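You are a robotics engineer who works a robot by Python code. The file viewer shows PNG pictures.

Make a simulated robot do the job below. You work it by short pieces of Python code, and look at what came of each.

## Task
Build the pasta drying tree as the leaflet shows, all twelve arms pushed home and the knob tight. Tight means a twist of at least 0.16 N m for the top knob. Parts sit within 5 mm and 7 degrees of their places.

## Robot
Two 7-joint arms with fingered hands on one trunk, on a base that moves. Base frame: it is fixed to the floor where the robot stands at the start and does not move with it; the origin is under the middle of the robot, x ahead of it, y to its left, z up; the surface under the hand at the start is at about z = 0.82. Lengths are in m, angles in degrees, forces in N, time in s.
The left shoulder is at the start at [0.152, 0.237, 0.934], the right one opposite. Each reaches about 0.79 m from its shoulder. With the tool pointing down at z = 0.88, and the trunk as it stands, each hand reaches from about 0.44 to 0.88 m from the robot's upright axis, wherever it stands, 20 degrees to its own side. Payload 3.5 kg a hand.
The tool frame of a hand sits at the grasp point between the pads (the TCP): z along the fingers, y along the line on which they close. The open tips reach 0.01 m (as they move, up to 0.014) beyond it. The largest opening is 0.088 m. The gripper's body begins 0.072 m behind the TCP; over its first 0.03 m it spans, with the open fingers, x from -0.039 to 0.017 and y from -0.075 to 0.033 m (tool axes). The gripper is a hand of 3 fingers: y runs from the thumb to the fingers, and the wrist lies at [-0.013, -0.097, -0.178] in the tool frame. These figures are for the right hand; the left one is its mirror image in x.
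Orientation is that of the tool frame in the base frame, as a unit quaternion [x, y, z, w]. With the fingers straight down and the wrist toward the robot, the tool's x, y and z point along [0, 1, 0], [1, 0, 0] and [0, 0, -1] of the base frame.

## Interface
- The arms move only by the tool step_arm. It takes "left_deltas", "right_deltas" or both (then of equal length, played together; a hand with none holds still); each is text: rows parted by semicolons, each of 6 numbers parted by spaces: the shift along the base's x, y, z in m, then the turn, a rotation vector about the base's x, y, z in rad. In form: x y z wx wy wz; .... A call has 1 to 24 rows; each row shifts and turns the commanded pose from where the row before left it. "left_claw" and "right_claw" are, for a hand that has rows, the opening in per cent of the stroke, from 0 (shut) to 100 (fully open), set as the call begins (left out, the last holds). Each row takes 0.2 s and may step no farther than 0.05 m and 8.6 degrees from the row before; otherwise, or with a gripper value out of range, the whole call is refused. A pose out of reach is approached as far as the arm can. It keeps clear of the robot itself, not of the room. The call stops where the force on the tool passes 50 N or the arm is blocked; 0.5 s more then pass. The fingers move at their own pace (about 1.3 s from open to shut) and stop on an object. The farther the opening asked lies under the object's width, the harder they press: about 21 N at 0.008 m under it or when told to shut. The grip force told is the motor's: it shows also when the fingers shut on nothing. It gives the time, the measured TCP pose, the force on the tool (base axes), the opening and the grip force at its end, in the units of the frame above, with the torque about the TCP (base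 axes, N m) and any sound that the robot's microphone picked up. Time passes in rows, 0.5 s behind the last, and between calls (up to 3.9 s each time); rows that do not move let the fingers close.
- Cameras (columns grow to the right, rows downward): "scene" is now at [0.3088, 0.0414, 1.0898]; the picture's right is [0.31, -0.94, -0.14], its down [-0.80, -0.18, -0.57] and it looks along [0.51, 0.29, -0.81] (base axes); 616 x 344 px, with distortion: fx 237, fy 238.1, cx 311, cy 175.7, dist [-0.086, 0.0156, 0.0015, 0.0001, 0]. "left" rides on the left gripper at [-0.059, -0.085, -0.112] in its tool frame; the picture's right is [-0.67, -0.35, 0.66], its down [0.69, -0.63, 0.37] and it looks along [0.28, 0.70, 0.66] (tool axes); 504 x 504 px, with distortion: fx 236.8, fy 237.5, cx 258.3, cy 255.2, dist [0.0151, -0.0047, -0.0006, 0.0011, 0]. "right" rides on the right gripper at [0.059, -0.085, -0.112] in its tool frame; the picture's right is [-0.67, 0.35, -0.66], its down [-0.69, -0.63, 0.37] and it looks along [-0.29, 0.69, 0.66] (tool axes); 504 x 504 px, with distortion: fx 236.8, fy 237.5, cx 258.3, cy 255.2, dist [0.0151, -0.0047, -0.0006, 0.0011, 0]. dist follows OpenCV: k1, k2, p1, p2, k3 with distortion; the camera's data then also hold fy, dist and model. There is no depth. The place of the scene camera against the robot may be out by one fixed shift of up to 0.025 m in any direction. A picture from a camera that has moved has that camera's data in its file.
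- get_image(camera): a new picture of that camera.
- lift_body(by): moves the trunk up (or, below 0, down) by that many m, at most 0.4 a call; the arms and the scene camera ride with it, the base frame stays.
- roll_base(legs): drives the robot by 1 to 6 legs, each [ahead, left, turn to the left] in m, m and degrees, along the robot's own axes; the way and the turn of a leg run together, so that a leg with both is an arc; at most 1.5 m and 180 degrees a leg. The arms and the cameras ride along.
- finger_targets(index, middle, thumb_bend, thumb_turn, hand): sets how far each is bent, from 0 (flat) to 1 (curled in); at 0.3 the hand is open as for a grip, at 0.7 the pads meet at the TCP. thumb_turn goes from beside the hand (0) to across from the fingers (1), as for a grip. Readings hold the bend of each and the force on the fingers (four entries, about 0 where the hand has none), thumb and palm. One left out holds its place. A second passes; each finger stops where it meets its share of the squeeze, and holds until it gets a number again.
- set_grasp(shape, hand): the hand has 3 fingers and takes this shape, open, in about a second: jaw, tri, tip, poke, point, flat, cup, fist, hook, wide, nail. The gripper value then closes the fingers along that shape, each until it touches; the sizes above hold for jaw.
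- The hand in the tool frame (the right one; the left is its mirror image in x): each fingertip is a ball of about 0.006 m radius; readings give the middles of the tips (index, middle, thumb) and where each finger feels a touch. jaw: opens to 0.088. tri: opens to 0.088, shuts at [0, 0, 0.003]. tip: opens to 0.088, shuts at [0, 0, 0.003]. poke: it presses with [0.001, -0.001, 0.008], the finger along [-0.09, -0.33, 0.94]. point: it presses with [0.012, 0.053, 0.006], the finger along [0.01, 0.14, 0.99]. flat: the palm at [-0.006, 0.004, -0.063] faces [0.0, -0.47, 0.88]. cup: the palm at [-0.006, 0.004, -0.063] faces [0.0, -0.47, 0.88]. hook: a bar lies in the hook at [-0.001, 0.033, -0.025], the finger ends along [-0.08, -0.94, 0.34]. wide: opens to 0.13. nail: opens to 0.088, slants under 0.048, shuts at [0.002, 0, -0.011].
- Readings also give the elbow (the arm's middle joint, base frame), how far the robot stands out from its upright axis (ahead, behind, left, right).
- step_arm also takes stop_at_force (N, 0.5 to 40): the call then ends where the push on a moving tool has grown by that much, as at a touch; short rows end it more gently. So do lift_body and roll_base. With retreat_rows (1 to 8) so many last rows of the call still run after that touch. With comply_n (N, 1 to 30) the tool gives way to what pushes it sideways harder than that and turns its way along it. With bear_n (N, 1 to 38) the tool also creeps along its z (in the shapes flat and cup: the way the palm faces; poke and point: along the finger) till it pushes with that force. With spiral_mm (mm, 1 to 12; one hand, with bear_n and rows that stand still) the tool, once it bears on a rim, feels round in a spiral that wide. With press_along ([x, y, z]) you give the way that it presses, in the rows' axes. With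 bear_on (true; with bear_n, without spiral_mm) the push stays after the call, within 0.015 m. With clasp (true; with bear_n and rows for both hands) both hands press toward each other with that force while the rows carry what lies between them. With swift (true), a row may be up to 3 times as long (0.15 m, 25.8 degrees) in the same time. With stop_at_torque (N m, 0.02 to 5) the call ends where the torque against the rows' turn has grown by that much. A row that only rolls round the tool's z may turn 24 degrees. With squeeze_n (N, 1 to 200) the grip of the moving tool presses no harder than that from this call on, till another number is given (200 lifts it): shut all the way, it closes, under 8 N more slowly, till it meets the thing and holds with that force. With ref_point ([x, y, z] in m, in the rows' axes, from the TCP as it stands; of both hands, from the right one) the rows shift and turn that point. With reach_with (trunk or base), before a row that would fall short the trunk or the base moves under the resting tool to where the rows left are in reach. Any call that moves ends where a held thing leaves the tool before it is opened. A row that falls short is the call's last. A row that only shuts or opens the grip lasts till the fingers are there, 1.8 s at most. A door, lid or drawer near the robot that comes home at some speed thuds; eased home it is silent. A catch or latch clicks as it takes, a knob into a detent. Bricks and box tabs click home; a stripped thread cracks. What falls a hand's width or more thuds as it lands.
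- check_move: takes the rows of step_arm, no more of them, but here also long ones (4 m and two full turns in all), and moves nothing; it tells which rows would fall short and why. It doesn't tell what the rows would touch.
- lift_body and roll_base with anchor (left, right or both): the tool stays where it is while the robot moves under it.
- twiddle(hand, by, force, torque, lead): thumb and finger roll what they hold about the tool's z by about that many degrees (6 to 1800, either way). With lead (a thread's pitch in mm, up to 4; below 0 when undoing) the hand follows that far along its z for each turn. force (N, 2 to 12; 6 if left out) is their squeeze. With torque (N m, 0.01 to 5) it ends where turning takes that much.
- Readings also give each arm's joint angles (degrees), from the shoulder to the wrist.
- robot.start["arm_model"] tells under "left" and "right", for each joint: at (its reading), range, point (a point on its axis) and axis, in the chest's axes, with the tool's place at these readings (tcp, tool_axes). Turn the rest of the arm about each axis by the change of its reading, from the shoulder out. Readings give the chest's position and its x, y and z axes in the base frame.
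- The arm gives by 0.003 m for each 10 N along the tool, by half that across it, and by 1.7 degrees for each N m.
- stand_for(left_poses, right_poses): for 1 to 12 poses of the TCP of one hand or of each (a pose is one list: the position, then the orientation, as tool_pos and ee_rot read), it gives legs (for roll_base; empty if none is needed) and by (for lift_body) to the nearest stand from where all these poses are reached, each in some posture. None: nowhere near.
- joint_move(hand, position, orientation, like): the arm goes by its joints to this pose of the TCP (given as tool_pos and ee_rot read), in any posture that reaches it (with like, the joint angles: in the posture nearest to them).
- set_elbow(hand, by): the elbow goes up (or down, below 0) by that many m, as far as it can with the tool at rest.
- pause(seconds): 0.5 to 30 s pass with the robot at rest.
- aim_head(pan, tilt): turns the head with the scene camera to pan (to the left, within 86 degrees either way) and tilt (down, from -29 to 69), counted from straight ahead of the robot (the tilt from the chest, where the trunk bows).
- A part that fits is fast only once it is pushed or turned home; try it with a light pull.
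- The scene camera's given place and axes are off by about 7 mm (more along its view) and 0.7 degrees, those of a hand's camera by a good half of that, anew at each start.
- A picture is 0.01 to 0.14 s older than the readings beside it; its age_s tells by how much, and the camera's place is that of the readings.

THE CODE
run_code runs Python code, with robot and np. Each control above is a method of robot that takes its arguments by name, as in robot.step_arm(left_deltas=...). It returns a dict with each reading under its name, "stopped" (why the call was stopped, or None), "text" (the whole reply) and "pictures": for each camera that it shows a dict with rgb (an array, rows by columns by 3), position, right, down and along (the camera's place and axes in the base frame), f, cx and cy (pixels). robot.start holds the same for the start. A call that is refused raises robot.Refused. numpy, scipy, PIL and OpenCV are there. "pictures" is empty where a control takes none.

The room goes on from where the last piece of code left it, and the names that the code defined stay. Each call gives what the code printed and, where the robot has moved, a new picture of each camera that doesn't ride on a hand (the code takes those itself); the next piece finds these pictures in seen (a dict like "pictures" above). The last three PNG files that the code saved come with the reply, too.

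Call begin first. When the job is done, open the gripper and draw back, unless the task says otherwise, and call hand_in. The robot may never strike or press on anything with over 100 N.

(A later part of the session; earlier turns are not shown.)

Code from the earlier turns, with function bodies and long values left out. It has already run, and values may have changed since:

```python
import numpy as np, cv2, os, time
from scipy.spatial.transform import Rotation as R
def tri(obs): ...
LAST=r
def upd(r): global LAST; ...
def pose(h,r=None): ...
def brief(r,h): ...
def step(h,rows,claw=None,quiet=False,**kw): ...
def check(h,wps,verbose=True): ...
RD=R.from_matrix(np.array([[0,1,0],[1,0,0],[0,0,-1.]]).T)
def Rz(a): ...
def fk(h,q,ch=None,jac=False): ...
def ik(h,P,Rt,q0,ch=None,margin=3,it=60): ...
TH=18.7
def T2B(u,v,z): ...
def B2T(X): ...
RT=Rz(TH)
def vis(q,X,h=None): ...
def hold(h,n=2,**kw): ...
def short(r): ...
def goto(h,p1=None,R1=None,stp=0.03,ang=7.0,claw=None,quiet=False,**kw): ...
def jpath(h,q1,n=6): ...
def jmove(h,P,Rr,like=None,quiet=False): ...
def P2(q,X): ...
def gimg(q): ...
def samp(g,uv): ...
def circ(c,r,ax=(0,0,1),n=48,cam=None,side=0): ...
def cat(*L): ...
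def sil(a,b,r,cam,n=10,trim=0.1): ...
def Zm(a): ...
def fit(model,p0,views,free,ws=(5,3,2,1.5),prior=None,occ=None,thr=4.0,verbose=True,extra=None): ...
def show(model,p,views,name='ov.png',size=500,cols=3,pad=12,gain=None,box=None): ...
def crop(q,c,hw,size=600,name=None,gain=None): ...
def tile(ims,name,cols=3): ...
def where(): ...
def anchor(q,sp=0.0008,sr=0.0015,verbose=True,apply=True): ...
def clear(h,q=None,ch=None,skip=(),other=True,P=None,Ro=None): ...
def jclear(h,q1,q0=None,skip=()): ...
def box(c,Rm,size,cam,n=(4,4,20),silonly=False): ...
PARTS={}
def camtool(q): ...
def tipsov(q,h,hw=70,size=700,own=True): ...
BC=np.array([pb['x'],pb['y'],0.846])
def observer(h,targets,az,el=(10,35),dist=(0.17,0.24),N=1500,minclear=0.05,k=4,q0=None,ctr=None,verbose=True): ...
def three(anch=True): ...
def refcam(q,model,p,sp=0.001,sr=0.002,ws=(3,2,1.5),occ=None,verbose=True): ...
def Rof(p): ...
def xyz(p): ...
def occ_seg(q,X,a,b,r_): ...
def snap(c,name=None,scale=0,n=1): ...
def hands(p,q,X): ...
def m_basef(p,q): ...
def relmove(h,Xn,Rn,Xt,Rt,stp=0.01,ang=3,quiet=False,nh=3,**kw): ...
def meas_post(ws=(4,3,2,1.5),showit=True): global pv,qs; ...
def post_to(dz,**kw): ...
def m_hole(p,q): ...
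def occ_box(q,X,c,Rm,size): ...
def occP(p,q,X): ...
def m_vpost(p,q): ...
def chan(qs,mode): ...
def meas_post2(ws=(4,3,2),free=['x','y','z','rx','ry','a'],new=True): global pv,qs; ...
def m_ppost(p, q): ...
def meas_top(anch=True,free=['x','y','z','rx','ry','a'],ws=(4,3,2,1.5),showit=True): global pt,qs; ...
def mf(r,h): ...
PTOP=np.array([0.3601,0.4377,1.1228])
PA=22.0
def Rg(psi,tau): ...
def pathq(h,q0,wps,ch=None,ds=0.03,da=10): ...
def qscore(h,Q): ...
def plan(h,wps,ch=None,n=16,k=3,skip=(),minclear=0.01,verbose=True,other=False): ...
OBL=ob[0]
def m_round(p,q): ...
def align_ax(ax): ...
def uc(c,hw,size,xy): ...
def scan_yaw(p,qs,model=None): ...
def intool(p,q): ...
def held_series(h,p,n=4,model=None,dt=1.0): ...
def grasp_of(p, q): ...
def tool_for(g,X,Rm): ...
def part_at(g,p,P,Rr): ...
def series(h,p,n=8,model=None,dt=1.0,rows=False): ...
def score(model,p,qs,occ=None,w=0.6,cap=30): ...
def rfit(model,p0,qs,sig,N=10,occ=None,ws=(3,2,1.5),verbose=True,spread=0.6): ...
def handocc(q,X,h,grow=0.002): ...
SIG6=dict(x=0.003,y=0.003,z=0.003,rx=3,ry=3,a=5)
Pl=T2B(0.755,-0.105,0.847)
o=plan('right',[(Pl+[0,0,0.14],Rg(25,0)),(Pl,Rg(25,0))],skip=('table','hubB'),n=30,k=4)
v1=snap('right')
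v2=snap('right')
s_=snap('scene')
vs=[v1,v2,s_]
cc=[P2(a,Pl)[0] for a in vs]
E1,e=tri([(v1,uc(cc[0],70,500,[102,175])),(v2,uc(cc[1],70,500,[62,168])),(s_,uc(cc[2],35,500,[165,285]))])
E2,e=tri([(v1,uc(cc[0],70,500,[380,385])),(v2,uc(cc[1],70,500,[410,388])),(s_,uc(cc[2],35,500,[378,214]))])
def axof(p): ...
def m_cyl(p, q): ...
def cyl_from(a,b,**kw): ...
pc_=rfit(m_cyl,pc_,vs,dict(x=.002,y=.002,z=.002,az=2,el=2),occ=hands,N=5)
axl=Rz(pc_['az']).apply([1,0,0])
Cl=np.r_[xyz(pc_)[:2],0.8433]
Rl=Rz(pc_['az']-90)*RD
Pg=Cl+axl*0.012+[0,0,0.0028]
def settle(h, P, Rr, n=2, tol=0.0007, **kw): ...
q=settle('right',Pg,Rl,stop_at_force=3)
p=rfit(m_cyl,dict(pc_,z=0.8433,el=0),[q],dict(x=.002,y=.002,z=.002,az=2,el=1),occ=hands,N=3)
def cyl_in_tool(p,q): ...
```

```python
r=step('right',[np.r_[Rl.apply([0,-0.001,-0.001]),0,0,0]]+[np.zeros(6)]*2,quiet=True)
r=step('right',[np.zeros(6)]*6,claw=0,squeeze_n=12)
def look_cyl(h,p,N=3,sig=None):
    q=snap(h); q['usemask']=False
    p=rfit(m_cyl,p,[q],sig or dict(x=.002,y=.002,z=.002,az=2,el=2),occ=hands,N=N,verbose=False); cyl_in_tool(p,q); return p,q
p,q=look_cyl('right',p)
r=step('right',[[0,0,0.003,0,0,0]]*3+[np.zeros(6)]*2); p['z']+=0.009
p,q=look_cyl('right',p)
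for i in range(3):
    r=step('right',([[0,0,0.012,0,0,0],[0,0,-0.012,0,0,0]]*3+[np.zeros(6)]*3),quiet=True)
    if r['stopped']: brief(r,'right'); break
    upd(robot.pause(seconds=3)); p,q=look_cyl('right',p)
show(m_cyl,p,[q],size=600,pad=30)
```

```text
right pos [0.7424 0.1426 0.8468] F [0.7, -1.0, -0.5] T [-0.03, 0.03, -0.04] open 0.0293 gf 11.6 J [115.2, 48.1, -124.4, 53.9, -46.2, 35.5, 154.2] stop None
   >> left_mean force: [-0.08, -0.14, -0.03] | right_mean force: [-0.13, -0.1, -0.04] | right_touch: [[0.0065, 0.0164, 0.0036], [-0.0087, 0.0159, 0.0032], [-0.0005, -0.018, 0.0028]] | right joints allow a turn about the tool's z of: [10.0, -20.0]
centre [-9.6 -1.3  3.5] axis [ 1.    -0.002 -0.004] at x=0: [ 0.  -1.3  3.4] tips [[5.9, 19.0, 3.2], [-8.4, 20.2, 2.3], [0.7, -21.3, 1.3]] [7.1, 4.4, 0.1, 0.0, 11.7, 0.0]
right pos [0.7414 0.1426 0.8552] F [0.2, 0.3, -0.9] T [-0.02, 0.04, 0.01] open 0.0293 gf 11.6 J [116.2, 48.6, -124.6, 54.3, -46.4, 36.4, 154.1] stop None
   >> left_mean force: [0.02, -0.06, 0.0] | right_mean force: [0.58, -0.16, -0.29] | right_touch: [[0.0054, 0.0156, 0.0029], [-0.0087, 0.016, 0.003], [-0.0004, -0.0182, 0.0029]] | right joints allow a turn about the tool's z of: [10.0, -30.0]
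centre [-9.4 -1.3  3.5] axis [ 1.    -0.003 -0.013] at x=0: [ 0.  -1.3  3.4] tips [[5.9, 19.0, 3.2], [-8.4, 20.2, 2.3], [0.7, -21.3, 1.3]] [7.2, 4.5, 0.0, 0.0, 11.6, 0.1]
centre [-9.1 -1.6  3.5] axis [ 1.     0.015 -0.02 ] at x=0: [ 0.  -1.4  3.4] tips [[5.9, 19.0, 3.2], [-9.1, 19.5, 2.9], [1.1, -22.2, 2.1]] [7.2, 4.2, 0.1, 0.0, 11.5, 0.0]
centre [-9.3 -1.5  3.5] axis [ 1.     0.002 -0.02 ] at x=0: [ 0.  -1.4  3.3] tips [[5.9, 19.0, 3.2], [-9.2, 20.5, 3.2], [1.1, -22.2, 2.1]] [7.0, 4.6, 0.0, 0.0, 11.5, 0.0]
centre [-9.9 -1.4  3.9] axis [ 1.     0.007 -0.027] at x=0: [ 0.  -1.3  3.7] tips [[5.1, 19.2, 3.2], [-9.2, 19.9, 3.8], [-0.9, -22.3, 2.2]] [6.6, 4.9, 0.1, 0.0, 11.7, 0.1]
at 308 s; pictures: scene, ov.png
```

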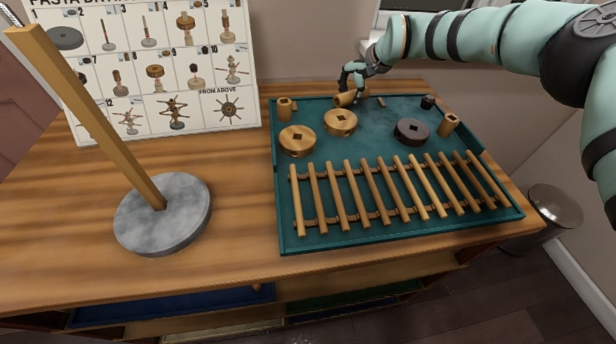

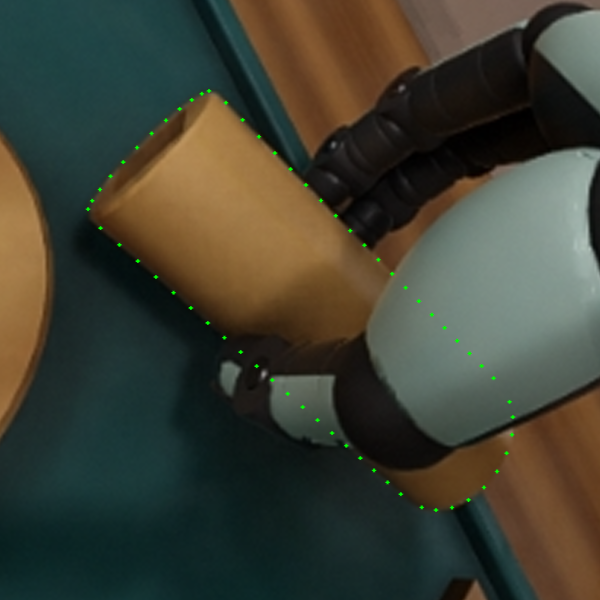

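```python
P,Rr=pose('right')
r=goto('right',P+[0,0,0.06],stp=0.01,quiet=True)
if not r['bad']: r=goto('right',T2B(0.62,-0.11,0.92),stp=0.012)
if not r['bad']:
    r=upd(robot.lift_body(by=0.13,anchor='right')); where(); brief(r,'right')
    gc=(Rl.inv().apply(axof(p)))
    P,Rr=pose('right'); c=P+Rr.apply([-0.0099,-0.0014,0.0037]); a=Rr.apply([1,0.007,-0.027])
    p=cyl_from(c+a*0.05,c-a*0.05,r=0.017,L=0.1); p,q=look_cyl('right',p)
for psi in (-40,-15,10,35):
    print(psi); plan('right',[(PTOP+[0,0,0.085],Rg(psi,90)),(BC+[0,0,0.06],Rg(psi,90))],skip=('post',),n=24,k=2)
```

```text
right pos [0.6202 0.0942 0.9214] F [-0.7, -0.8, -0.2] T [-0.01, 0.01, -0.01] open 0.0282 gf 12.3 J [67.9, 61.0, -26.1, 98.3, -141.4, 95.6, 168.1] stop None
   >> right_touch: [[0.0054, 0.0156, 0.0037], [-0.009, 0.0153, 0.0026], [0.0014, -0.0182, 0.0027]] | right joints allow a turn about the tool's z of: [10.0, -100.0]
   T [ 0.6177 -0.1096  0.9214] err mm [-2.3 -0.4  1.4] deg [-0.1  0.2  0.1]
robot T [-0.0003  0.1289] head 18.8 trunk [-0.261, 0.194] out [0.673, 0.264, 0.68, 0.481]
right pos [0.6204 0.0946 0.921 ] F [-0.3, 0.1, -0.4] T [0.02, -0.01, -0.01] open 0.0281 gf 12.0 J [51.8, 45.2, -31.4, 80.3, -145.0, 76.2, 163.9] stop None
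   >> right_touch: [[0.005, 0.0165, 0.0031], [-0.0093, 0.0156, 0.0031], [-0.0001, -0.0183, 0.003]]
centre [-9.5 -1.4  3.8] axis [ 1.     0.027 -0.012] at x=0: [ 0.  -1.2  3.7] tips [[5.1, 19.2, 3.2], [-10.0, 19.3, 2.1], [1.4, -21.7, 2.3]] [6.6, 4.6, 0.1, 0.1, 11.2, 0.1]
-40
    21 [99, 15, -75, 104, 41, -118, -138] -> [75, -2, -107, 74, 13, -107, -114] (0.018, 'base') ('jpath', (0.061, 'hubB'))
    3 [76, 4, -55, 104, 16, -111, -169] -> [57, 0, -88, 74, -15, -93, -137] (0.018, 'base') ('jpath', (0.061, 'hubB'))
-15
    32 [114, 31, -94, 110, 21, -72, -134] -> [80, 9, -113, 80, -15, -78, -114] (0.018, 'base') ('jpath', (0.061, 'hubB'))
    15 [135, 25, -117, 110, 22, -71, -106] -> [94, 0, -132, 79, 4, -89, -93] (0.018, 'base') ('jpath', (0.061, 'hubB'))
10
    -77 [108, 38, -94, 102, 141, 30, 41] -> [69, 18, -96, 71, 83, 38, 62] (-0.004, 'rack') ('jpath', (0.061, 'hubB'))
    -94 [51, -17, -8, 99, 57, -71, 86] -> [27, -14, -15, 69, 92, -43, 14] (-0.009, 'rack') ('jpath', (0.061, 'hubB'))
35
    -82 [111, 33, -103, 79, -110, -39, -30] -> [76, 6, -110, 38, -115, -62, -33] (-0.008, 'rack') ('jpath', (0.061, 'hubB'))
    -83 [72, 17, -36, 78, 122, -46, 56] -> [52, -4, -26, 37, 136, -66, 3] (-0.008, 'rack') ('jpath', (0.061, 'hubB'))
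at 317 s; pictures: scene
```

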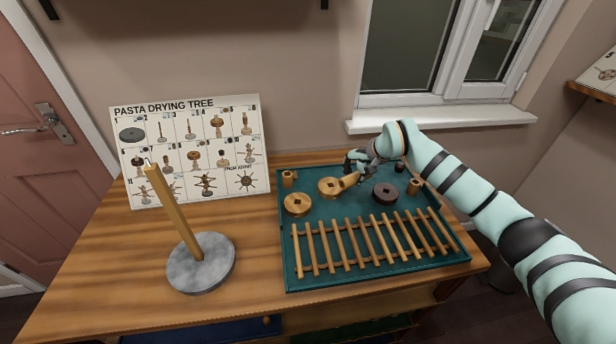

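```python
U1=(T2B(0.55,-0.02,1.0),Rg(-15,90))
Q=pathq('right',LAST['right_joint angles'],[pose('right'),(T2B(0.58,-0.08,0.99),Rg(10,20)),U1]); print(None if Q is None else (qscore('right',Q),Q[::3].round()))
o=plan('right',[U1,(T2B(0.50,0.15,1.21),Rg(-15,90)),(PTOP+[0,0,0.1],Rg(-15,90)),(BC+[0,0,0.06],Rg(-15,90))],skip=('post',),n=30,k=4)
print(check('right',[(T2B(0.58,-0.08,0.99),Rg(10,20)),U1],False)['text'])
```

```text
(np.float64(1.0), array([[  52.,   45.,  -31.,   80., -145.,   76.,  164.],
       [  45.,   34.,   -7.,   92., -160.,  100.,  171.],
       [  36.,   14.,   15.,   97., -162.,  100.,  171.],
       [  33.,   -7.,   33.,  101., -159.,   95.,  171.]]))
    28 [74, 67, -102, 103, -62, -49, -98] -> [79, 10, -112, 80, -16, -77, -115] (0.018, 'base') ('jpath', (0.061, 'hubB'))
    16 [48, 65, -66, 103, -74, -26, -112] -> [67, 13, -98, 80, -28, -67, -129] (0.018, 'base') ('jpath', (0.061, 'hubB'))
    11 [36, 59, -49, 103, -81, -13, -120] -> [64, 13, -94, 80, -31, -64, -133] (0.018, 'base') ('jpath', (0.057, 'hubB'))
    5 [100, 54, -142, 102, -41, -77, -78] -> [95, -1, -133, 79, 6, -90, -91] (0.018, 'base') ('jpath', (0.061, 'hubB'))
right hand would fall short: row 2 (row 2: the arm would meet the robot's body; short by 0.009 m and 9.0 degrees; another posture of the arm reaches the last pose; with reach_with the robot looks for a place from which the rows are in reach)
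right fingertips at the last pose, as now bent (base frame): [[0.547, 0.161, 1.005], [0.546, 0.161, 0.99], [0.506, 0.157, 1.001]]
at 317 s; pictures: scene
```

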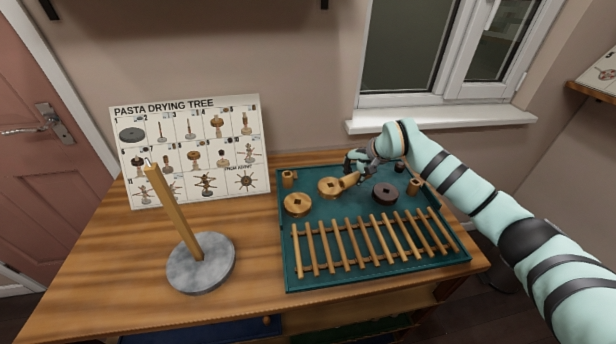

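```python
r=goto('right',T2B(0.60,-0.10,1.0),stp=0.012)
U1=(T2B(0.55,-0.02,1.04),Rg(-15,90))
q1,e=ik('right',U1[0],U1[1],o[0][1][0]); print(q1,jclear('right',q1)); jpath('right',q1,7)
if jclear('right',q1)[0]>0.08:
    r=jmove('right',U1[0],U1[1],q1); hold('right',3)
    P,Rr=pose('right'); c=P+Rr.apply([-0.0099,-0.0014,0.0037]); a=Rr.apply([1,0.007,-0.027])
    qs=three(); tile([crop(qs[1],c,110,600),crop(qs[2],c,35,600)],'c.png'); print(LAST['right_finger forces'])
```

```text
right pos [0.602  0.0967 0.9987] F [-0.6, -0.1, 0.0] T [0.01, -0.02, 0.01] open 0.0281 gf 11.9 J [57.2, 50.8, -31.0, 89.0, -144.5, 86.7, 166.8] stop None
   >> right_touch: [[0.005, 0.0162, 0.0035], [-0.0098, 0.0161, 0.0025], [-0.0005, -0.0174, 0.0025]] | right joints allow a turn about the tool's z of: [10.0, -80.0]
   T [ 0.6012 -0.1014  0.9987] err mm [ 1.6 -0.9 -1.3] deg [-0.2 -0.1 -0. ]
[  78.6481   71.2126 -101.9059  107.8873  -58.4275  -44.9498 -100.7533] (0.122, 'rack')
  tcp [ 0.597 -0.101  1.002] wrist [ 0.513 -0.152  1.179] elb [ 0.278 -0.294  1.094]
  tcp [ 0.615 -0.067  1.002] wrist [ 0.504 -0.127  1.161] elb [ 0.28  -0.3    1.112]
  tcp [ 0.626 -0.022  1.014] wrist [ 0.492 -0.114  1.136] elb [ 0.279 -0.307  1.13 ]
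  tcp [0.616 0.017 1.035] wrist [ 0.477 -0.112  1.108] elb [ 0.277 -0.314  1.147]
  tcp [0.589 0.031 1.053] wrist [ 0.459 -0.122  1.079] elb [ 0.271 -0.322  1.164]
  tcp [0.563 0.018 1.056] wrist [ 0.437 -0.141  1.051] elb [ 0.264 -0.331  1.18 ]
  tcp [ 0.55 -0.02  1.04] wrist [ 0.41  -0.167  1.027] elb [ 0.254 -0.34   1.196]
Traceback (most recent call last):
  File "code78", line 6, in <module>
    r=jmove('right',U1[0],U1[1],q1); hold('right',3)
  File "code18", line 5, in jmove
    r=upd(robot.joint_move(**kw))
          ~~~~~~~~~~~~~~~~^^^^^^
Refused: it found no way there; nothing moved
at 319 s; pictures: scene
```

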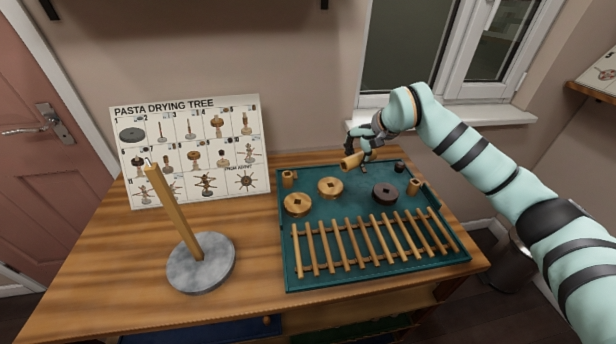

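```python
r=goto('right',T2B(0.58,-0.10,1.10),stp=0.012)
r=upd(robot.set_elbow(hand='right',by=0.08)); brief(r,'right')
U1=(T2B(0.54,0.0,1.12),Rg(-15,90))
o=plan('right',[U1,(T2B(0.50,0.15,1.21),Rg(-15,90)),(PTOP+[0,0,0.1],Rg(-15,90)),(BC+[0,0,0.06],Rg(-15,90))],skip=('post',),n=30,k=4)
try:
    r=jmove('right',U1[0],U1[1],o[0][1][0]); hold('right',3)
except robot.Refused as ex_: print('refused',ex_)
```

```text
right pos [0.5791 0.0928 1.101 ] F [0.8, 0.9, -0.6] T [-0.02, 0.0, 0.03] open 0.0281 gf 11.7 J [67.3, 57.0, -30.3, 93.6, -141.0, 99.0, 166.6] stop None
   >> right_touch: [[0.0048, 0.0159, 0.0032], [-0.01, 0.0159, 0.0029], [0.0005, -0.0177, 0.0029]] | right joints allow a turn about the tool's z of: [10.0, -90.0]
   T [ 0.5783 -0.0978  1.101 ] err mm [-2.3  1.6  1. ] deg [ 0.1 -0.   0. ]
right pos [0.5793 0.0927 1.1035] F [0.5, -0.4, 0.5] T [0.0, -0.01, -0.02] open 0.0281 gf 12.6 J [71.0, 61.7, -39.1, 93.7, -132.9, 90.9, 172.0] stop None
   >> right_touch: [[0.0054, 0.0161, 0.0028], [-0.0094, 0.0165, 0.0033], [0.0, -0.0182, 0.0029]] | right hand out of reach, approached as far as the arm can: row 1
    25 [102, 73, -119, 117, -44, -48, -101] -> [85, 6, -122, 79, -7, -83, -104] (0.018, 'base') ('jpath', (0.189, 'shelf'))
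    19 [64, 75, -69, 117, -36, -26, -137] -> [69, 12, -100, 79, -27, -68, -127] (0.018, 'base') ('jpath', (0.189, 'shelf'))
    13 [113, 68, -134, 116, -42, -57, -92] -> [90, 2, -128, 79, 0, -87, -97] (0.018, 'base') ('jpath', (0.189, 'shelf'))
    12 [56, 73, -59, 117, -28, -22, -150] -> [64, 13, -95, 79, -31, -64, -132] (0.018, 'base') ('jpath', (0.189, 'shelf'))
refused it found no way there; nothing moved
at 322 s; pictures: scene
```

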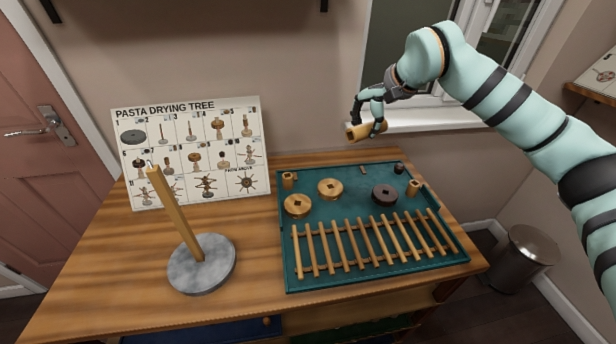

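```python
def jsteps(h,P,Rr,q1,n=5):
    q0=np.array(LAST[h+'_joint angles']); off=pose(h)[0]-fk(h,q0)[0]
    for s in np.linspace(0,1,n+1)[1:]:
        qq=q0+(q1-q0)*s; Pi,Ro,_=fk(h,qq)
        try:
            r=jmove(h,P if s==1 else Pi+off*(1-s),Rr if s==1 else R.from_matrix(Ro),qq,quiet=True)
            print('  ',round(s,2),r[h+'_joint angles'],r[h+'_opening'],r['stopped'])
            if r['stopped']: return False
        except robot.Refused as ex_:
            print('refused at',s,ex_); return False
    return True
jpath('right',o[0][1][0],7)
ok=jsteps('right',U1[0],U1[1],o[0][1][0],5)
```

```text
tcp [ 0.574 -0.098  1.105] wrist [ 0.489 -0.15   1.282] elb [ 0.278 -0.315  1.178]
  tcp [ 0.589 -0.058  1.094] wrist [ 0.483 -0.119  1.256] elb [ 0.28  -0.314  1.197]
  tcp [ 0.598 -0.006  1.098] wrist [ 0.473 -0.102  1.225] elb [ 0.279 -0.314  1.215]
  tcp [0.588 0.038 1.114] wrist [ 0.46  -0.098  1.193] elb [ 0.276 -0.315  1.232]
  tcp [0.566 0.054 1.131] wrist [ 0.444 -0.106  1.161] elb [ 0.271 -0.317  1.249]
  tcp [0.546 0.04  1.135] wrist [ 0.424 -0.123  1.132] elb [ 0.263 -0.321  1.264]
  tcp [ 0.54 -0.    1.12] wrist [ 0.4   -0.147  1.107] elb [ 0.253 -0.325  1.278]
   0.2 [76.2, 63.6, -53.2, 98.8, -116.6, 64.2, 117.1] 0.0265 None
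   0.4 [81.4, 65.9, -68.3, 103.2, -99.2, 36.8, 62.2] 0.0264 None
   0.6 [90.3, 69.8, -85.6, 108.6, -81.7, 8.9, 9.7] 0.0264 None
   0.8 [94.5, 71.4, -100.8, 112.5, -61.4, -19.3, -48.7] 0.0271 None
   1.0 [101.5, 74.8, -116.7, 118.1, -43.8, -46.7, -103.9] 0.0273 None
at 329 s; pictures: scene
```

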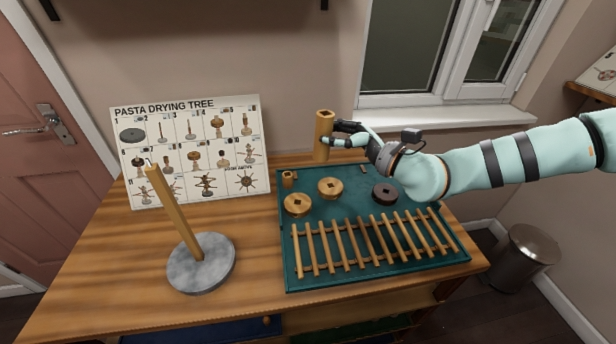

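```python
hold('right',3)
P,Rr=pose('right'); c=P+Rr.apply([-0.0099,-0.0014,0.0037]); a=Rr.apply([1,0.007,-0.027])
q=snap('right'); s_=snap('scene'); anchor(q); anchor(s_); q['usemask']=False
p=cyl_from(c+a*0.05,c-a*0.05,r=0.017,L=0.1)
ph=dict(PARTS['long']); top=c+a*0.05; ph.update(x=top[0],y=top[1],z=top[2],h=0.1,s=0.0005,**align_ax(a))
ph=rfit(m_round,ph,[q,s_],dict(x=.002,y=.002,z=.002,rx=2,ry=2),occ=hands,N=6); ph['s']=0.0185
ph['a']=scan_yaw(ph,[q,s_])
ph=rfit(m_round,ph,[q,s_],SIG6,occ=hands,N=5); intool(ph,q); show(m_round,ph,[q,s_],size=600,pad=15); print(LAST['right_fingertips'],LAST['right_finger forces'])
```

```text
anchor right 26 [ 0.4 -0.5 -0.2] [-0.07 -0.02 -0.05] med 0.03
anchor scene 84 [-0.2  0.  -0.3] [ 0.   -0.02  0.03] med 0.04
{'x': 0.5048, 'y': 0.1716, 'z': 1.1611, 'rx': 4.9257, 'ry': -3.2476}
   n [63, 86] inl [50, 67] med [0.15, 0.21]
{'x': 0.5053, 'y': 0.1722, 'z': 1.1604, 'rx': 4.044, 'ry': -3.2408, 'a': 59.7711}
   n [54, 87] inl [29, 61] med [0.52, 0.37]
top [40.  -7.9 -0.2] bot [-59.6  -1.7   6.9] axis [ 0.996 -0.062 -0.071] tau 85.9
[[0.0051, 0.0192, 0.0032], [-0.0083, 0.0185, 0.0028], [0.001, -0.0217, 0.003]] [7.6, 3.3, 0.0, 0.0, 10.9, 0.0]
at 330 s; pictures: scene, ov.png
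```

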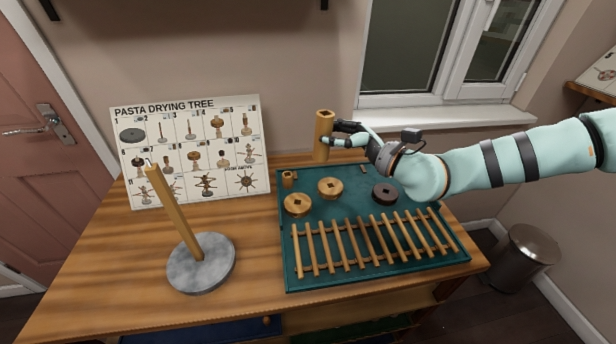

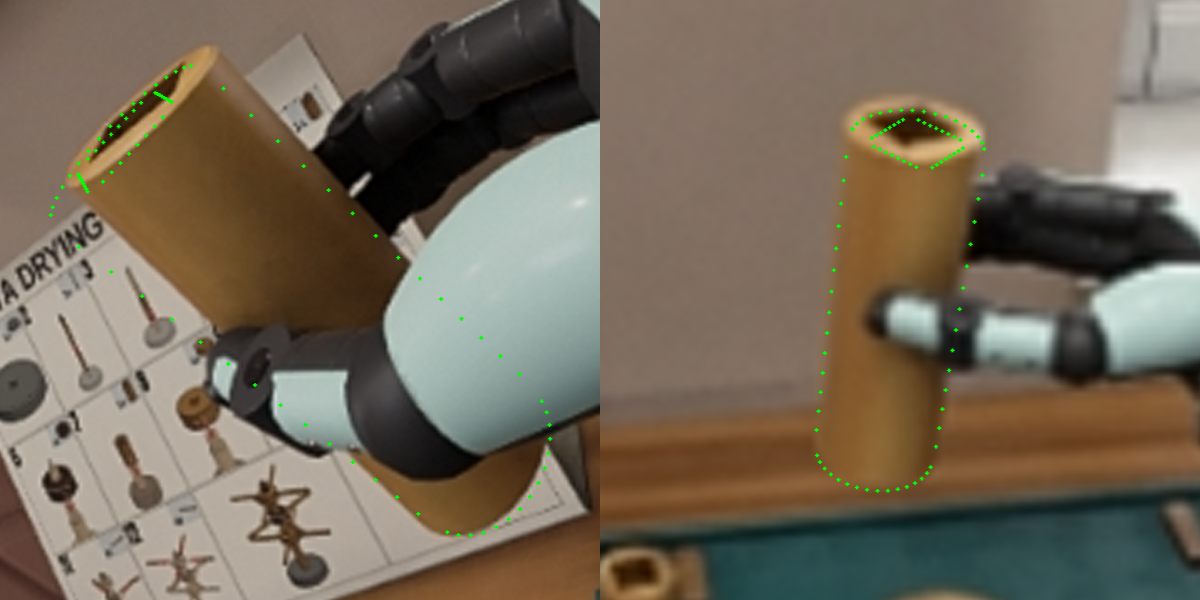

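```python
def woodness(c):
    r_,g_,b_=c[...,0]+1,c[...,1]+1,c[...,2]+1
    sat=(r_-b_)/r_; hue=(g_-b_)/np.maximum(r_-b_,1)
    return np.clip((sat-0.28)/0.12,0,1)*np.clip((0.85-hue)/0.1,0,1)*np.clip((hue-0.1)/0.1,0,1)
NEED={'wood':True}
def find_edges(q,X,Tn,w,thr=4.0):
    uv=P2(q,X); t=P2(q,X+Tn*1e-4)-uv; t/=np.linalg.norm(t,axis=1,keepdims=True)+1e-12; n=np.c_[-t[:,1],t[:,0]]
    s=np.arange(-w-3,w+3.01,0.25); g=gimg(q)
    base_=uv[:,None]+n[:,None]*s[None,:,None]
    prof=samp(g,base_[None]+np.array([-1,0,1])[:,None,None,None]*t[None,:,None]).mean(0)
    d=np.linalg.norm(prof[:,10:-6]-prof[:,6:-10],axis=2); ss=s[8:-8]
    lm=np.zeros_like(d,bool); lm[:,1:-1]=(d[:,1:-1]>=d[:,2:])&(d[:,1:-1]>=d[:,:-2])
    wt=1
    if NEED['wood']:
        wd=woodness(prof); wt=np.maximum(wd[:,16:],wd[:,:-16])
    sc=np.sqrt(d)*lm*np.exp(-0.5*(ss/(w*1.0))**2)*wt; k=np.clip(sc.argmax(1),2,len(ss)-3); ii=np.arange(len(k))
    a,b,c=d[ii,k-2],d[ii,k],d[ii,k+2]; den=a-2*b+c
    off=ss[k]+0.5*np.clip(np.where(den<-1e-6,0.5*(a-c)/np.minimum(den,-1e-6),0),-1,1)
    ok=(b>thr)&(sc.max(1)>0.5)
    return uv+n*off[:,None],n,ok,b
def score(model,p,qs,occ=None,w=1.0,cap=20):
    t=0;n=0
    for q in qs:
        X,T,v=model(p,q); v=v&vis(q,X)
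        if occ: v&=~occ(p,q,X)
        if v.sum():
            e,nn_,ok,b=find_edges(q,X[v],T[v],w,0); dd=np.linalg.norm(e-P2(q,X[v]),axis=1); t+=(np.minimum(b,cap)/cap*ok*np.exp(-dd*dd)).sum(); n+=v.sum()
    return t/max(n,1)**0.7
def m_body(p,q):
    X,T,v=m_round(p,q); v=v.copy(); v[:64]=False; return X,T,v
def scan_yaw(p,qs,model=None,occ=None):
    def mh(p,q):
        X,T,v=m_round(p,q); return X[:64],T[:64],v[:64]
    As=np.arange(0,90,2.); sc=[score(mh,dict(p,a=a),qs,occ,cap=60) for a in As]; return As[np.argmax(sc)]
ph=dict(PARTS['long']); ph.update(x=top[0],y=top[1],z=top[2],h=0.1,s=0.0185,**align_ax(a))
ph=rfit(m_body,ph,[q,s_],dict(x=.002,y=.002,z=.002,rx=2,ry=2),occ=hands,N=6)
ph['a']=scan_yaw(ph,[q,s_])
ph=rfit(m_round,ph,[q,s_],SIG6,occ=hands,N=3); intool(ph,q); show(m_round,ph,[q,s_],size=600,pad=15)
```

```text
{'x': 0.5124, 'y': 0.1738, 'z': 1.1616, 'rx': 3.1214, 'ry': 1.6757}
   n [39, 55] inl [28, 42] med [0.29, 0.35]
{'x': 0.5126, 'y': 0.1742, 'z': 1.1613, 'rx': 2.7437, 'ry': 1.7073, 'a': 37.8928}
   n [71, 87] inl [54, 73] med [0.25, 0.23]
top [40.8 -0.4  1.3] bot [-59.   -3.    6.7] axis [ 0.998  0.026 -0.054] tau 86.9
at 330 s; pictures: ov.png
```

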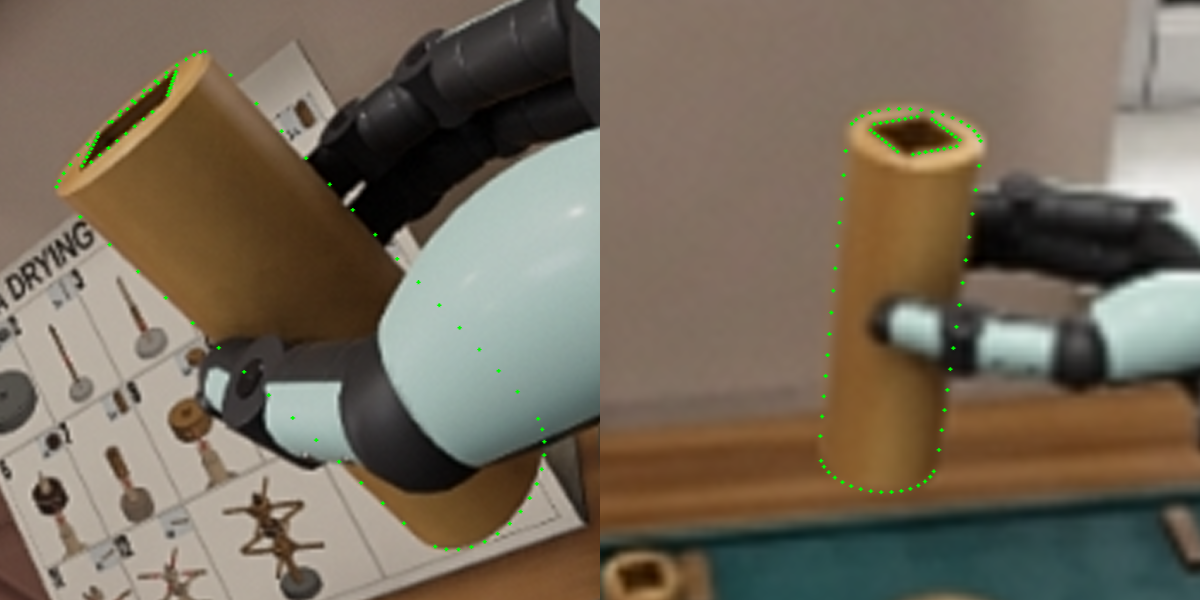

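```python
G_=grasp_of(ph,q)
r=goto('left',OBL[1],OBL[2])
A=tool_for(G_,PTOP+RT.apply([0,-0.12,0.145]),Zm(PA)); B=tool_for(G_,PTOP+[0,0,0.128],Zm(PA)); B0=tool_for(G_,PTOP+[0,0,0.14],Zm(PA)); C=tool_for(G_,BC+[0,0,0.1],Zm(PA))
Q=pathq('right',LAST['right_joint angles'],[pose('right'),A,B,C]); print(qscore('right',Q),Q[::4].round(),min(clear('right',qq,skip=('post',)) for qq in Q))
print(check('right',[A,B,C],False)['text'])
r=goto('right',*A,stp=0.012,ang=3)
if not r['bad']: r=goto('right',*B0,stp=0.012); hold('right',3)
upd(robot.aim_head(pan=18,tilt=25)); upd(robot.pause(seconds=0.5))
qs=three(); tile([crop(a,PTOP+[0,0,0.04],hw,500) for a,hw in zip(qs,(130,130,70))],'c.png')
```

```text
left pos [0.3695 0.5693 1.0696] F [-0.3, 0.3, 0.3] T [0.0, 0.01, 0.01] open 0.0513 gf 0.0 J [32.8, 83.7, -36.7, 96.0, 1.2, 37.6, 79.0] stop None
   >> right_touch: [[0.0055, 0.0157, 0.003], [-0.0091, 0.0156, 0.0027], [-0.0002, -0.0179, 0.0029]] | left joints allow a turn about the tool's z of: [360.0, -180.0]
   T [0.5325 0.4208 1.0696] err mm [ 0.1 -0.3 -0.6] deg [0.1 0.2 0.4]
19.93315517507442 [[ 102.   75. -117.  118.  -44.  -47. -104.]
 [ 113.   63. -113.  129.    1.  -67. -124.]
 [ 123.   47. -103.  129.   38.  -90. -126.]
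 [ 123.   28.  -99.  114.   45.  -95. -124.]
 [ 114.   17. -104.  107.   39. -101. -117.]
 [ 102.    8. -112.   97.   30. -105. -110.]
 [  89.   -2. -122.   79.   21. -101. -104.]] (0.023, 'base')
every row is in reach
right fingertips at the last pose, as now bent (base frame): [[0.38, 0.434, 0.91], [0.38, 0.433, 0.896], [0.34, 0.442, 0.904]]
right pos [0.4014 0.3231 1.2267] F [-0.2, -0.4, 0.3] T [0.0, 0.0, 0.01] open 0.0273 gf 11.7 J [123.8, 46.7, -102.8, 129.2, 38.3, -91.0, -124.6] stop None
   >> right_touch: [[0.005, 0.0161, 0.0032], [-0.0091, 0.0161, 0.0024], [0.0002, -0.0181, 0.0035]] | right joints allow a turn about the tool's z of: [350.0, -130.0]
   T [0.4838 0.1773 1.2267] err mm [ 2.1  2.8 -0.5] deg [ 0.4 -0.   0. ]
right pos [0.3575 0.4329 1.2199] F [0.2, 1.2, 0.5] T [-0.04, 0.0, 0.02] open 0.0266 gf 12.4 J [125.1, 24.7, -97.3, 111.0, 48.3, -95.7, -124.8] stop None
   >> right_touch: [[0.0051, 0.0162, 0.0034], [-0.0105, 0.0162, 0.0029], [-0.0001, -0.0174, 0.0031]] | right joints allow a turn about the tool's z of: [300.0, -90.0]
   T [0.4774 0.2954 1.2199] err mm [-3.3 -1.1 -2.3] deg [-0.4  0.  -0.1]
at 341 s; pictures: scene, c.png
```

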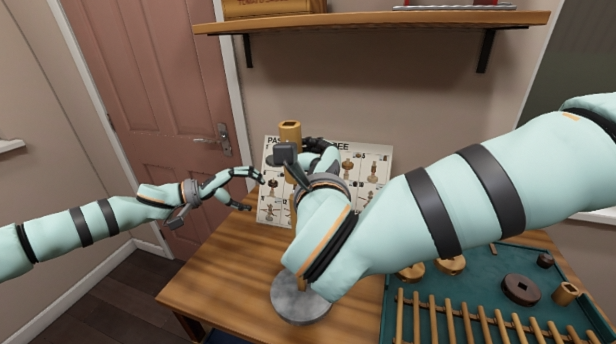

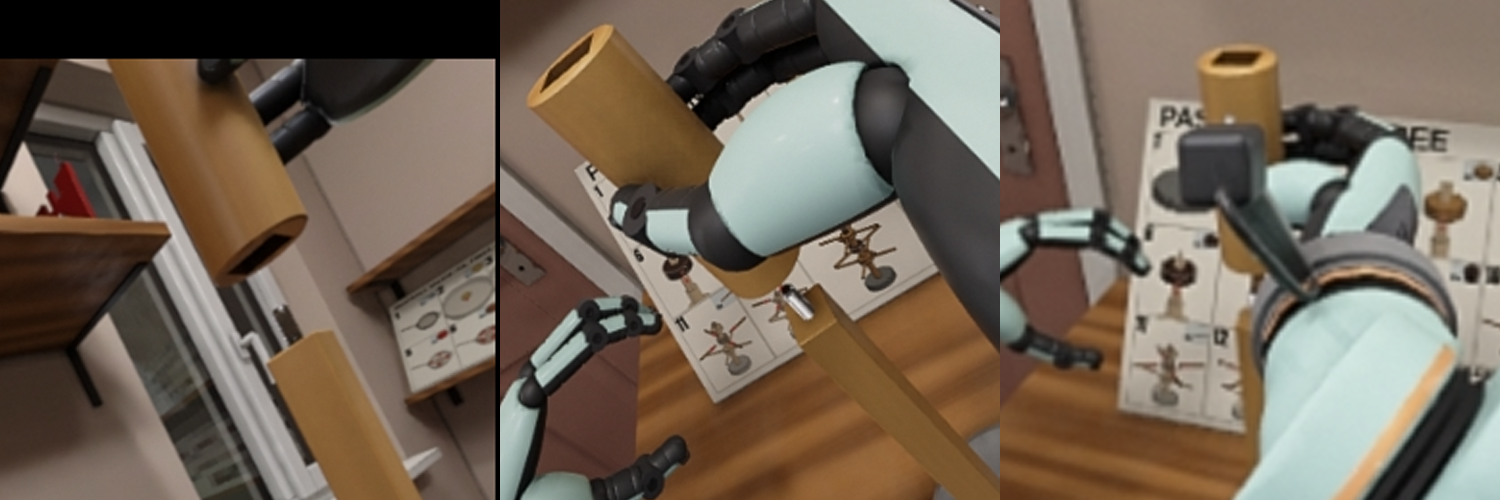

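```python
def m_top(p,q):   # upper 0.1 m of the post
    Rm=Rof(p); top=xyz(p); L=p.get('L',0.12)
    X,T,v=box(top-Rm[:,2]*L/2,Rm,[p['s'],p['s'],L],q['position'],n=(6,6,24))
    return X,T,v&(X[:,2]>top[2]-L+0.003)
def occ_cyl(q,X,top,ax,h_,r_):
    o=np.array(q['position']); S=np.linspace(0.3,0.985,70)[:,None,None]; Y=o+(X-o)*S-top; t=Y@ax; d=np.linalg.norm(Y-t[...,None]*ax,axis=2)
    return ((t<0.001)&(t>-h_-0.001)&(d<r_)).any(0)
def occ_part(p,q,X): return hands(p,q,X)|occ_cyl(q,X,xyz(ph),Rof(ph)[:,2],ph['h'],ph['r']+0.001)
def occ_bypost(p,q,X):
    return hands(p,q,X)|occ_box(q,X,xyz(ptop)-[0,0,0.1],Rof(ptop),[0.019,0.019,0.201])|occ_seg(q,X,xyz(ptop),xyz(ptop)+[0,0,0.016],0.004)
ptop=dict(x=PTOP[0],y=PTOP[1],z=PTOP[2],rx=0.,ry=0.,a=PA,s=0.018)
def look_thread(h='right',cams=('left','right'),N=3,fitpost=True,showit=True,sig=None):
    global ph,ptop,qs,G_
    qs=[snap(c) for c in cams]
    for q in qs: q['usemask']=False; anchor(q,0.001,0.002,verbose=False)
    qh=qs[list(cams).index(h)]
    ph=part_at(G_,ph,*camtool(qh))
    if fitpost:
        ptop=fit(m_top,ptop,qs,['x','y','z','rx','ry','a'],ws=(4,3,2,1.5),occ=occ_part,prior=dict(x=(PTOP[0],.003),y=(PTOP[1],.003),z=(PTOP[2],.0003),rx=(0,.5),ry=(0,.5),a=(PA,1.5)),verbose=False)
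    for q in qs: refcam(q,m_top,ptop,sp=0.0008,sr=0.001,ws=(2,1.5),occ=occ_part,verbose=False)
    ph=rfit(m_round,ph,qs,sig or dict(x=.002,y=.002,z=.002,rx=1.5,ry=1.5,a=3),occ=occ_bypost,N=N)
    G_=grasp_of(ph,qh)
    b=xyz(ph)-Rof(ph)[:,2]*ph['h']; da=(ph['a']-ptop['a']+45)%90-45
    print('post',((xyz(ptop)-PTOP)*1000).round(1),round(ptop['a'],1),'mouth-post mm',((b-xyz(ptop))*1000).round(2),'tilt',round(ph['rx'],2),round(ph['ry'],2),'yaw',round(da,2))
    if showit: show(lambda p,q:cat(m_round(p,q),m_top(ptop,q)),ph,qs,size=600,box=[xyz(ptop)+[0,0,0.06],xyz(ptop)-[0,0,0.03],b+[ph['r'],0,0],b-[ph['r'],0,0]],pad=10)
    return b-xyz(ptop),da
def part_to(dz,h='right',off=(0,0,0),**kw):
    da=(ph['a']-ptop['a']+45)%90-45
    return relmove(h,xyz(ph),Rof(ph),xyz(ptop)+[0,0,dz+ph['h']]+np.array(off),Zm(ph['a']-da),quiet=True,**kw)
look_thread()
```

```text
{'x': 0.3562, 'y': 0.4342, 'z': 1.2609, 'rx': 0.9428, 'ry': -2.3005, 'a': 24.5209}
   n [60, 60] inl [39, 37] med [0.29, 0.3]
post [-0.   1.3 -1.3] 22.2 mouth-post mm [ 0.08 -3.12 39.43] tilt 0.94 -2.3 yaw 2.28
at 341 s; pictures: ov.png
```

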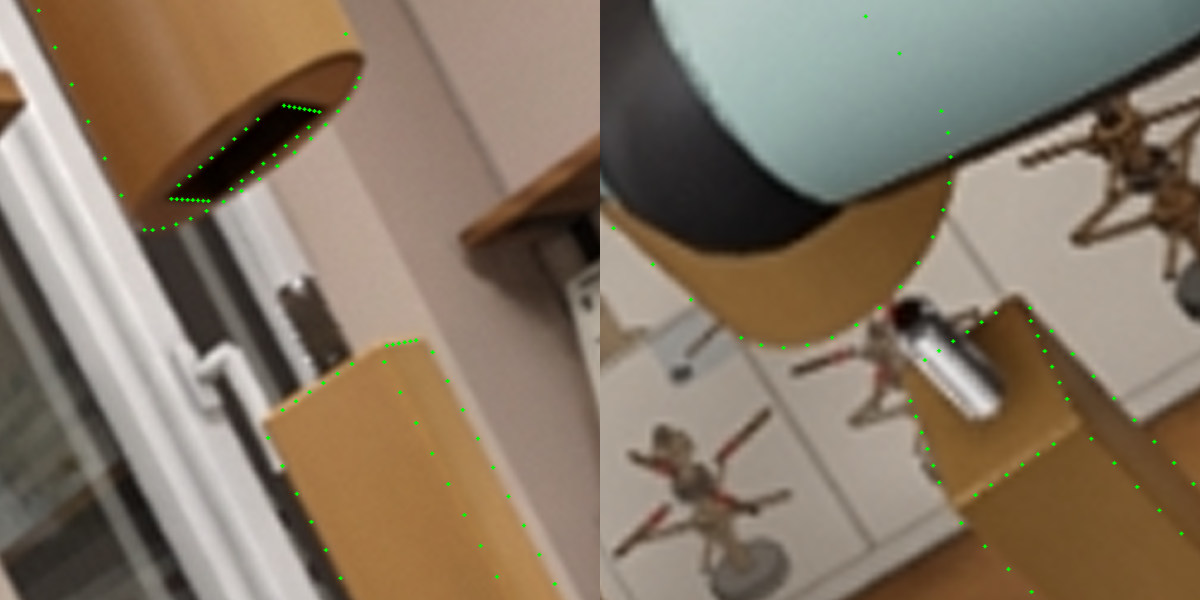

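```python
part_to(0.02); look_thread(showit=False)
part_to(0.006); look_thread()
```

```text
{'x': 0.3625, 'y': 0.4426, 'z': 1.2382, 'rx': -3.8976, 'ry': -1.4792, 'a': 20.4238}
   n [38, 37] inl [28, 20] med [0.26, 0.52]
post [-0.2  1.6 -1.2] 22.1 mouth-post mm [ 5.18 -3.49 16.89] tilt -3.9 -1.48 yaw -1.66
{'x': 0.3597, 'y': 0.4395, 'z': 1.2232, 'rx': 1.4829, 'ry': 1.7281, 'a': 32.6917}
   n [36, 45] inl [29, 22] med [0.24, 0.62]
post [-0.4  2.  -0.7] 22.0 mouth-post mm [-3.1   2.34  1.17] tilt 1.48 1.73 yaw 10.73
at 343 s; pictures: scene, ov.png
```

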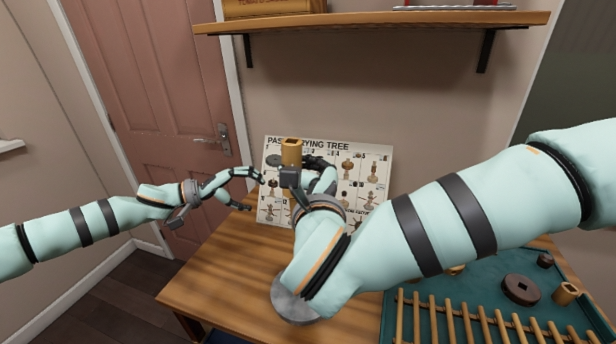

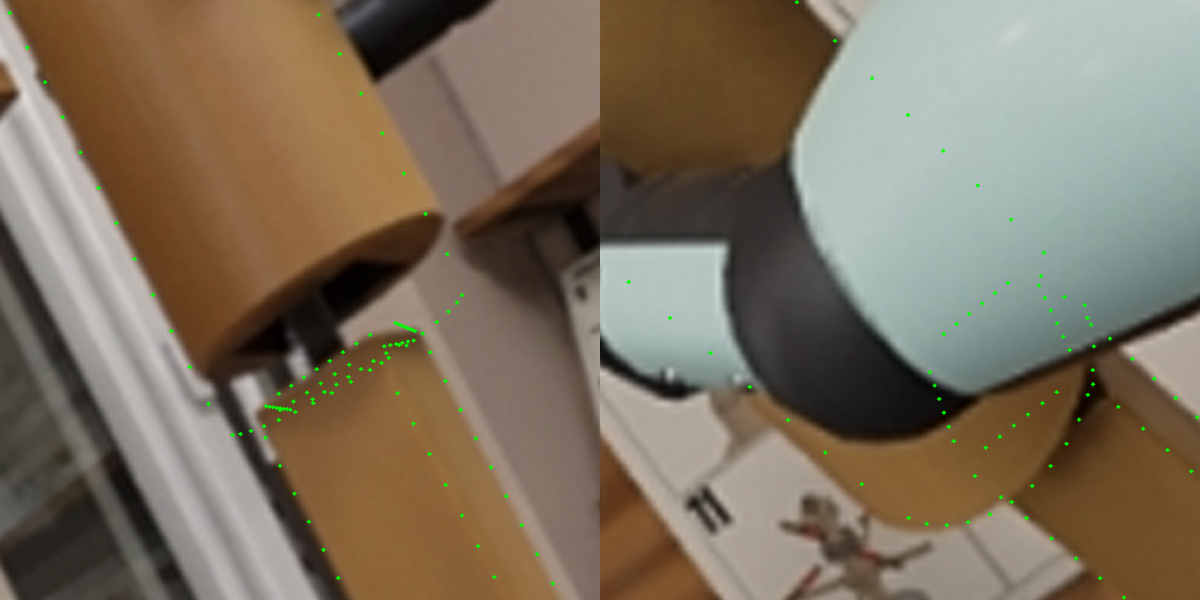

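```python
G0=grasp_of(dict(x=0.5126,y=0.1742,z=1.1613,rx=2.7437,ry=1.7073,a=37.8928),q)
def dbg(model,p,views,name='ov.png',size=700,box=None,pad=10,gain=0.8,extra=None):
    tiles=[]
    for k,qq in enumerate(views):
        X,T,v=model(p,qq); ok=v&vis(qq,X); uv=P2(qq,X); bb=uv[ok] if box is None else P2(qq,box)
        c=(bb.min(0)+bb.max(0))/2; hw=(bb.max(0)-bb.min(0)).max()/2+pad; s=size/(2*hw); im=crop(qq,c,hw,size,gain=gain)
        def dot(a,col,r_=24): a=(a-c)*s+size/2; cv2.circle(im,(int(a[0]*16),int(a[1]*16)),r_,col,-1,cv2.LINE_AA,4)
        d=p['_data'][k]; used=set() if d is None else set(d[0])
        for i in np.where(ok)[0]: dot(uv[i],(0,255,0) if i in used else (0,120,255),24 if i in used else 16)
        if extra is not None:
            X,T,v=extra(qq)
            for a in P2(qq,X[v&vis(qq,X)]): dot(a,(255,0,255),18)
        tiles.append(im)
    tile(tiles,name)
p=part_at(G0,ph,*camtool(qs[1]))
p=fit(m_round,p,qs,['x','y','z','rx','ry','a'],ws=(4,3,2,1.5),occ=occ_bypost,prior={k:(p[k],s) for k,s in SIG6.items()})
dbg(m_round,p,qs); intool(p,qs[1])
```

```text
{'x': 0.3546, 'y': 0.4321, 'z': 1.2315, 'rx': 3.4315, 'ry': 2.1066, 'a': 19.7689}
   n [42, 74] inl [21, 59] med [0.62, 0.19]
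top [40.6 -1.5  0.1] bot [-59.1  -1.5   7.7] axis [ 0.997  0.    -0.076] tau 85.7
at 343 s; pictures: ov.png
```

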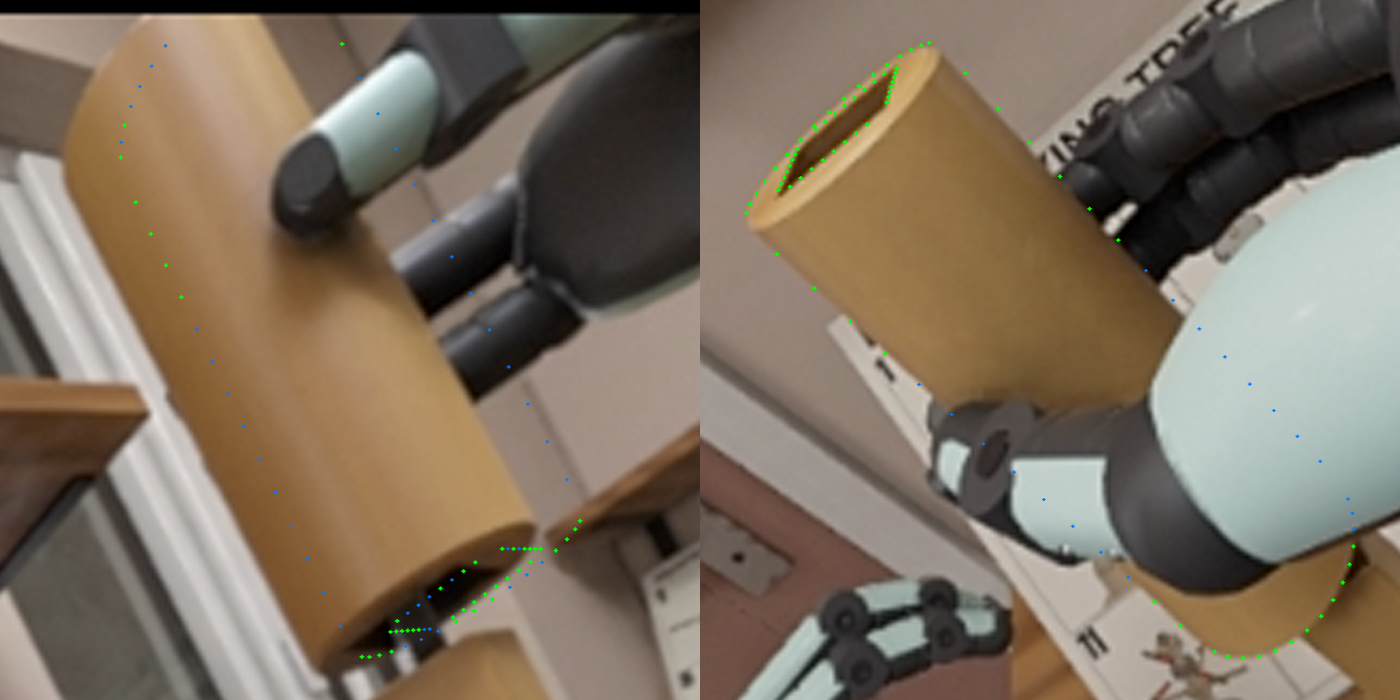

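```python
for a in qs: print(a['cam'],(camtool(a)[0]-a['tool'][0])*1000,np.degrees((camtool(a)[1]*a['tool'][1].inv()).as_rotvec()))
qs=[snap(c) for c in ('left','right')]
for a in qs:
    a['usemask']=False; print(a['cam'],'raw',(camtool(a)[0]-a['tool'][0])*1000); anchor(a,0.001,0.002,apply=False)
p=part_at(G0,ph,*camtool(qs[1]))
ptop=dict(x=PTOP[0],y=PTOP[1],z=PTOP[2],rx=0.,ry=0.,a=PA,s=0.018)
show(lambda p,q:cat(m_round(p,q),m_top(ptop,q)),p,qs,size=700)
```

```text
left [-10.3367  10.5167  -0.071 ] [-0.0733  0.0732  1.0444]
right [-5.0802 -5.1415  0.9955] [-0.0715 -0.1997  0.0103]
left raw [-0.9625  0.377  -0.8358]
anchor left 37 [1.3 0.3 0.7] [-0.08 -0.01  0.  ] med 0.05
right raw [-1.1996 -1.6338  1.0363]
anchor: few 3
at 343 s; pictures: ov.png
```

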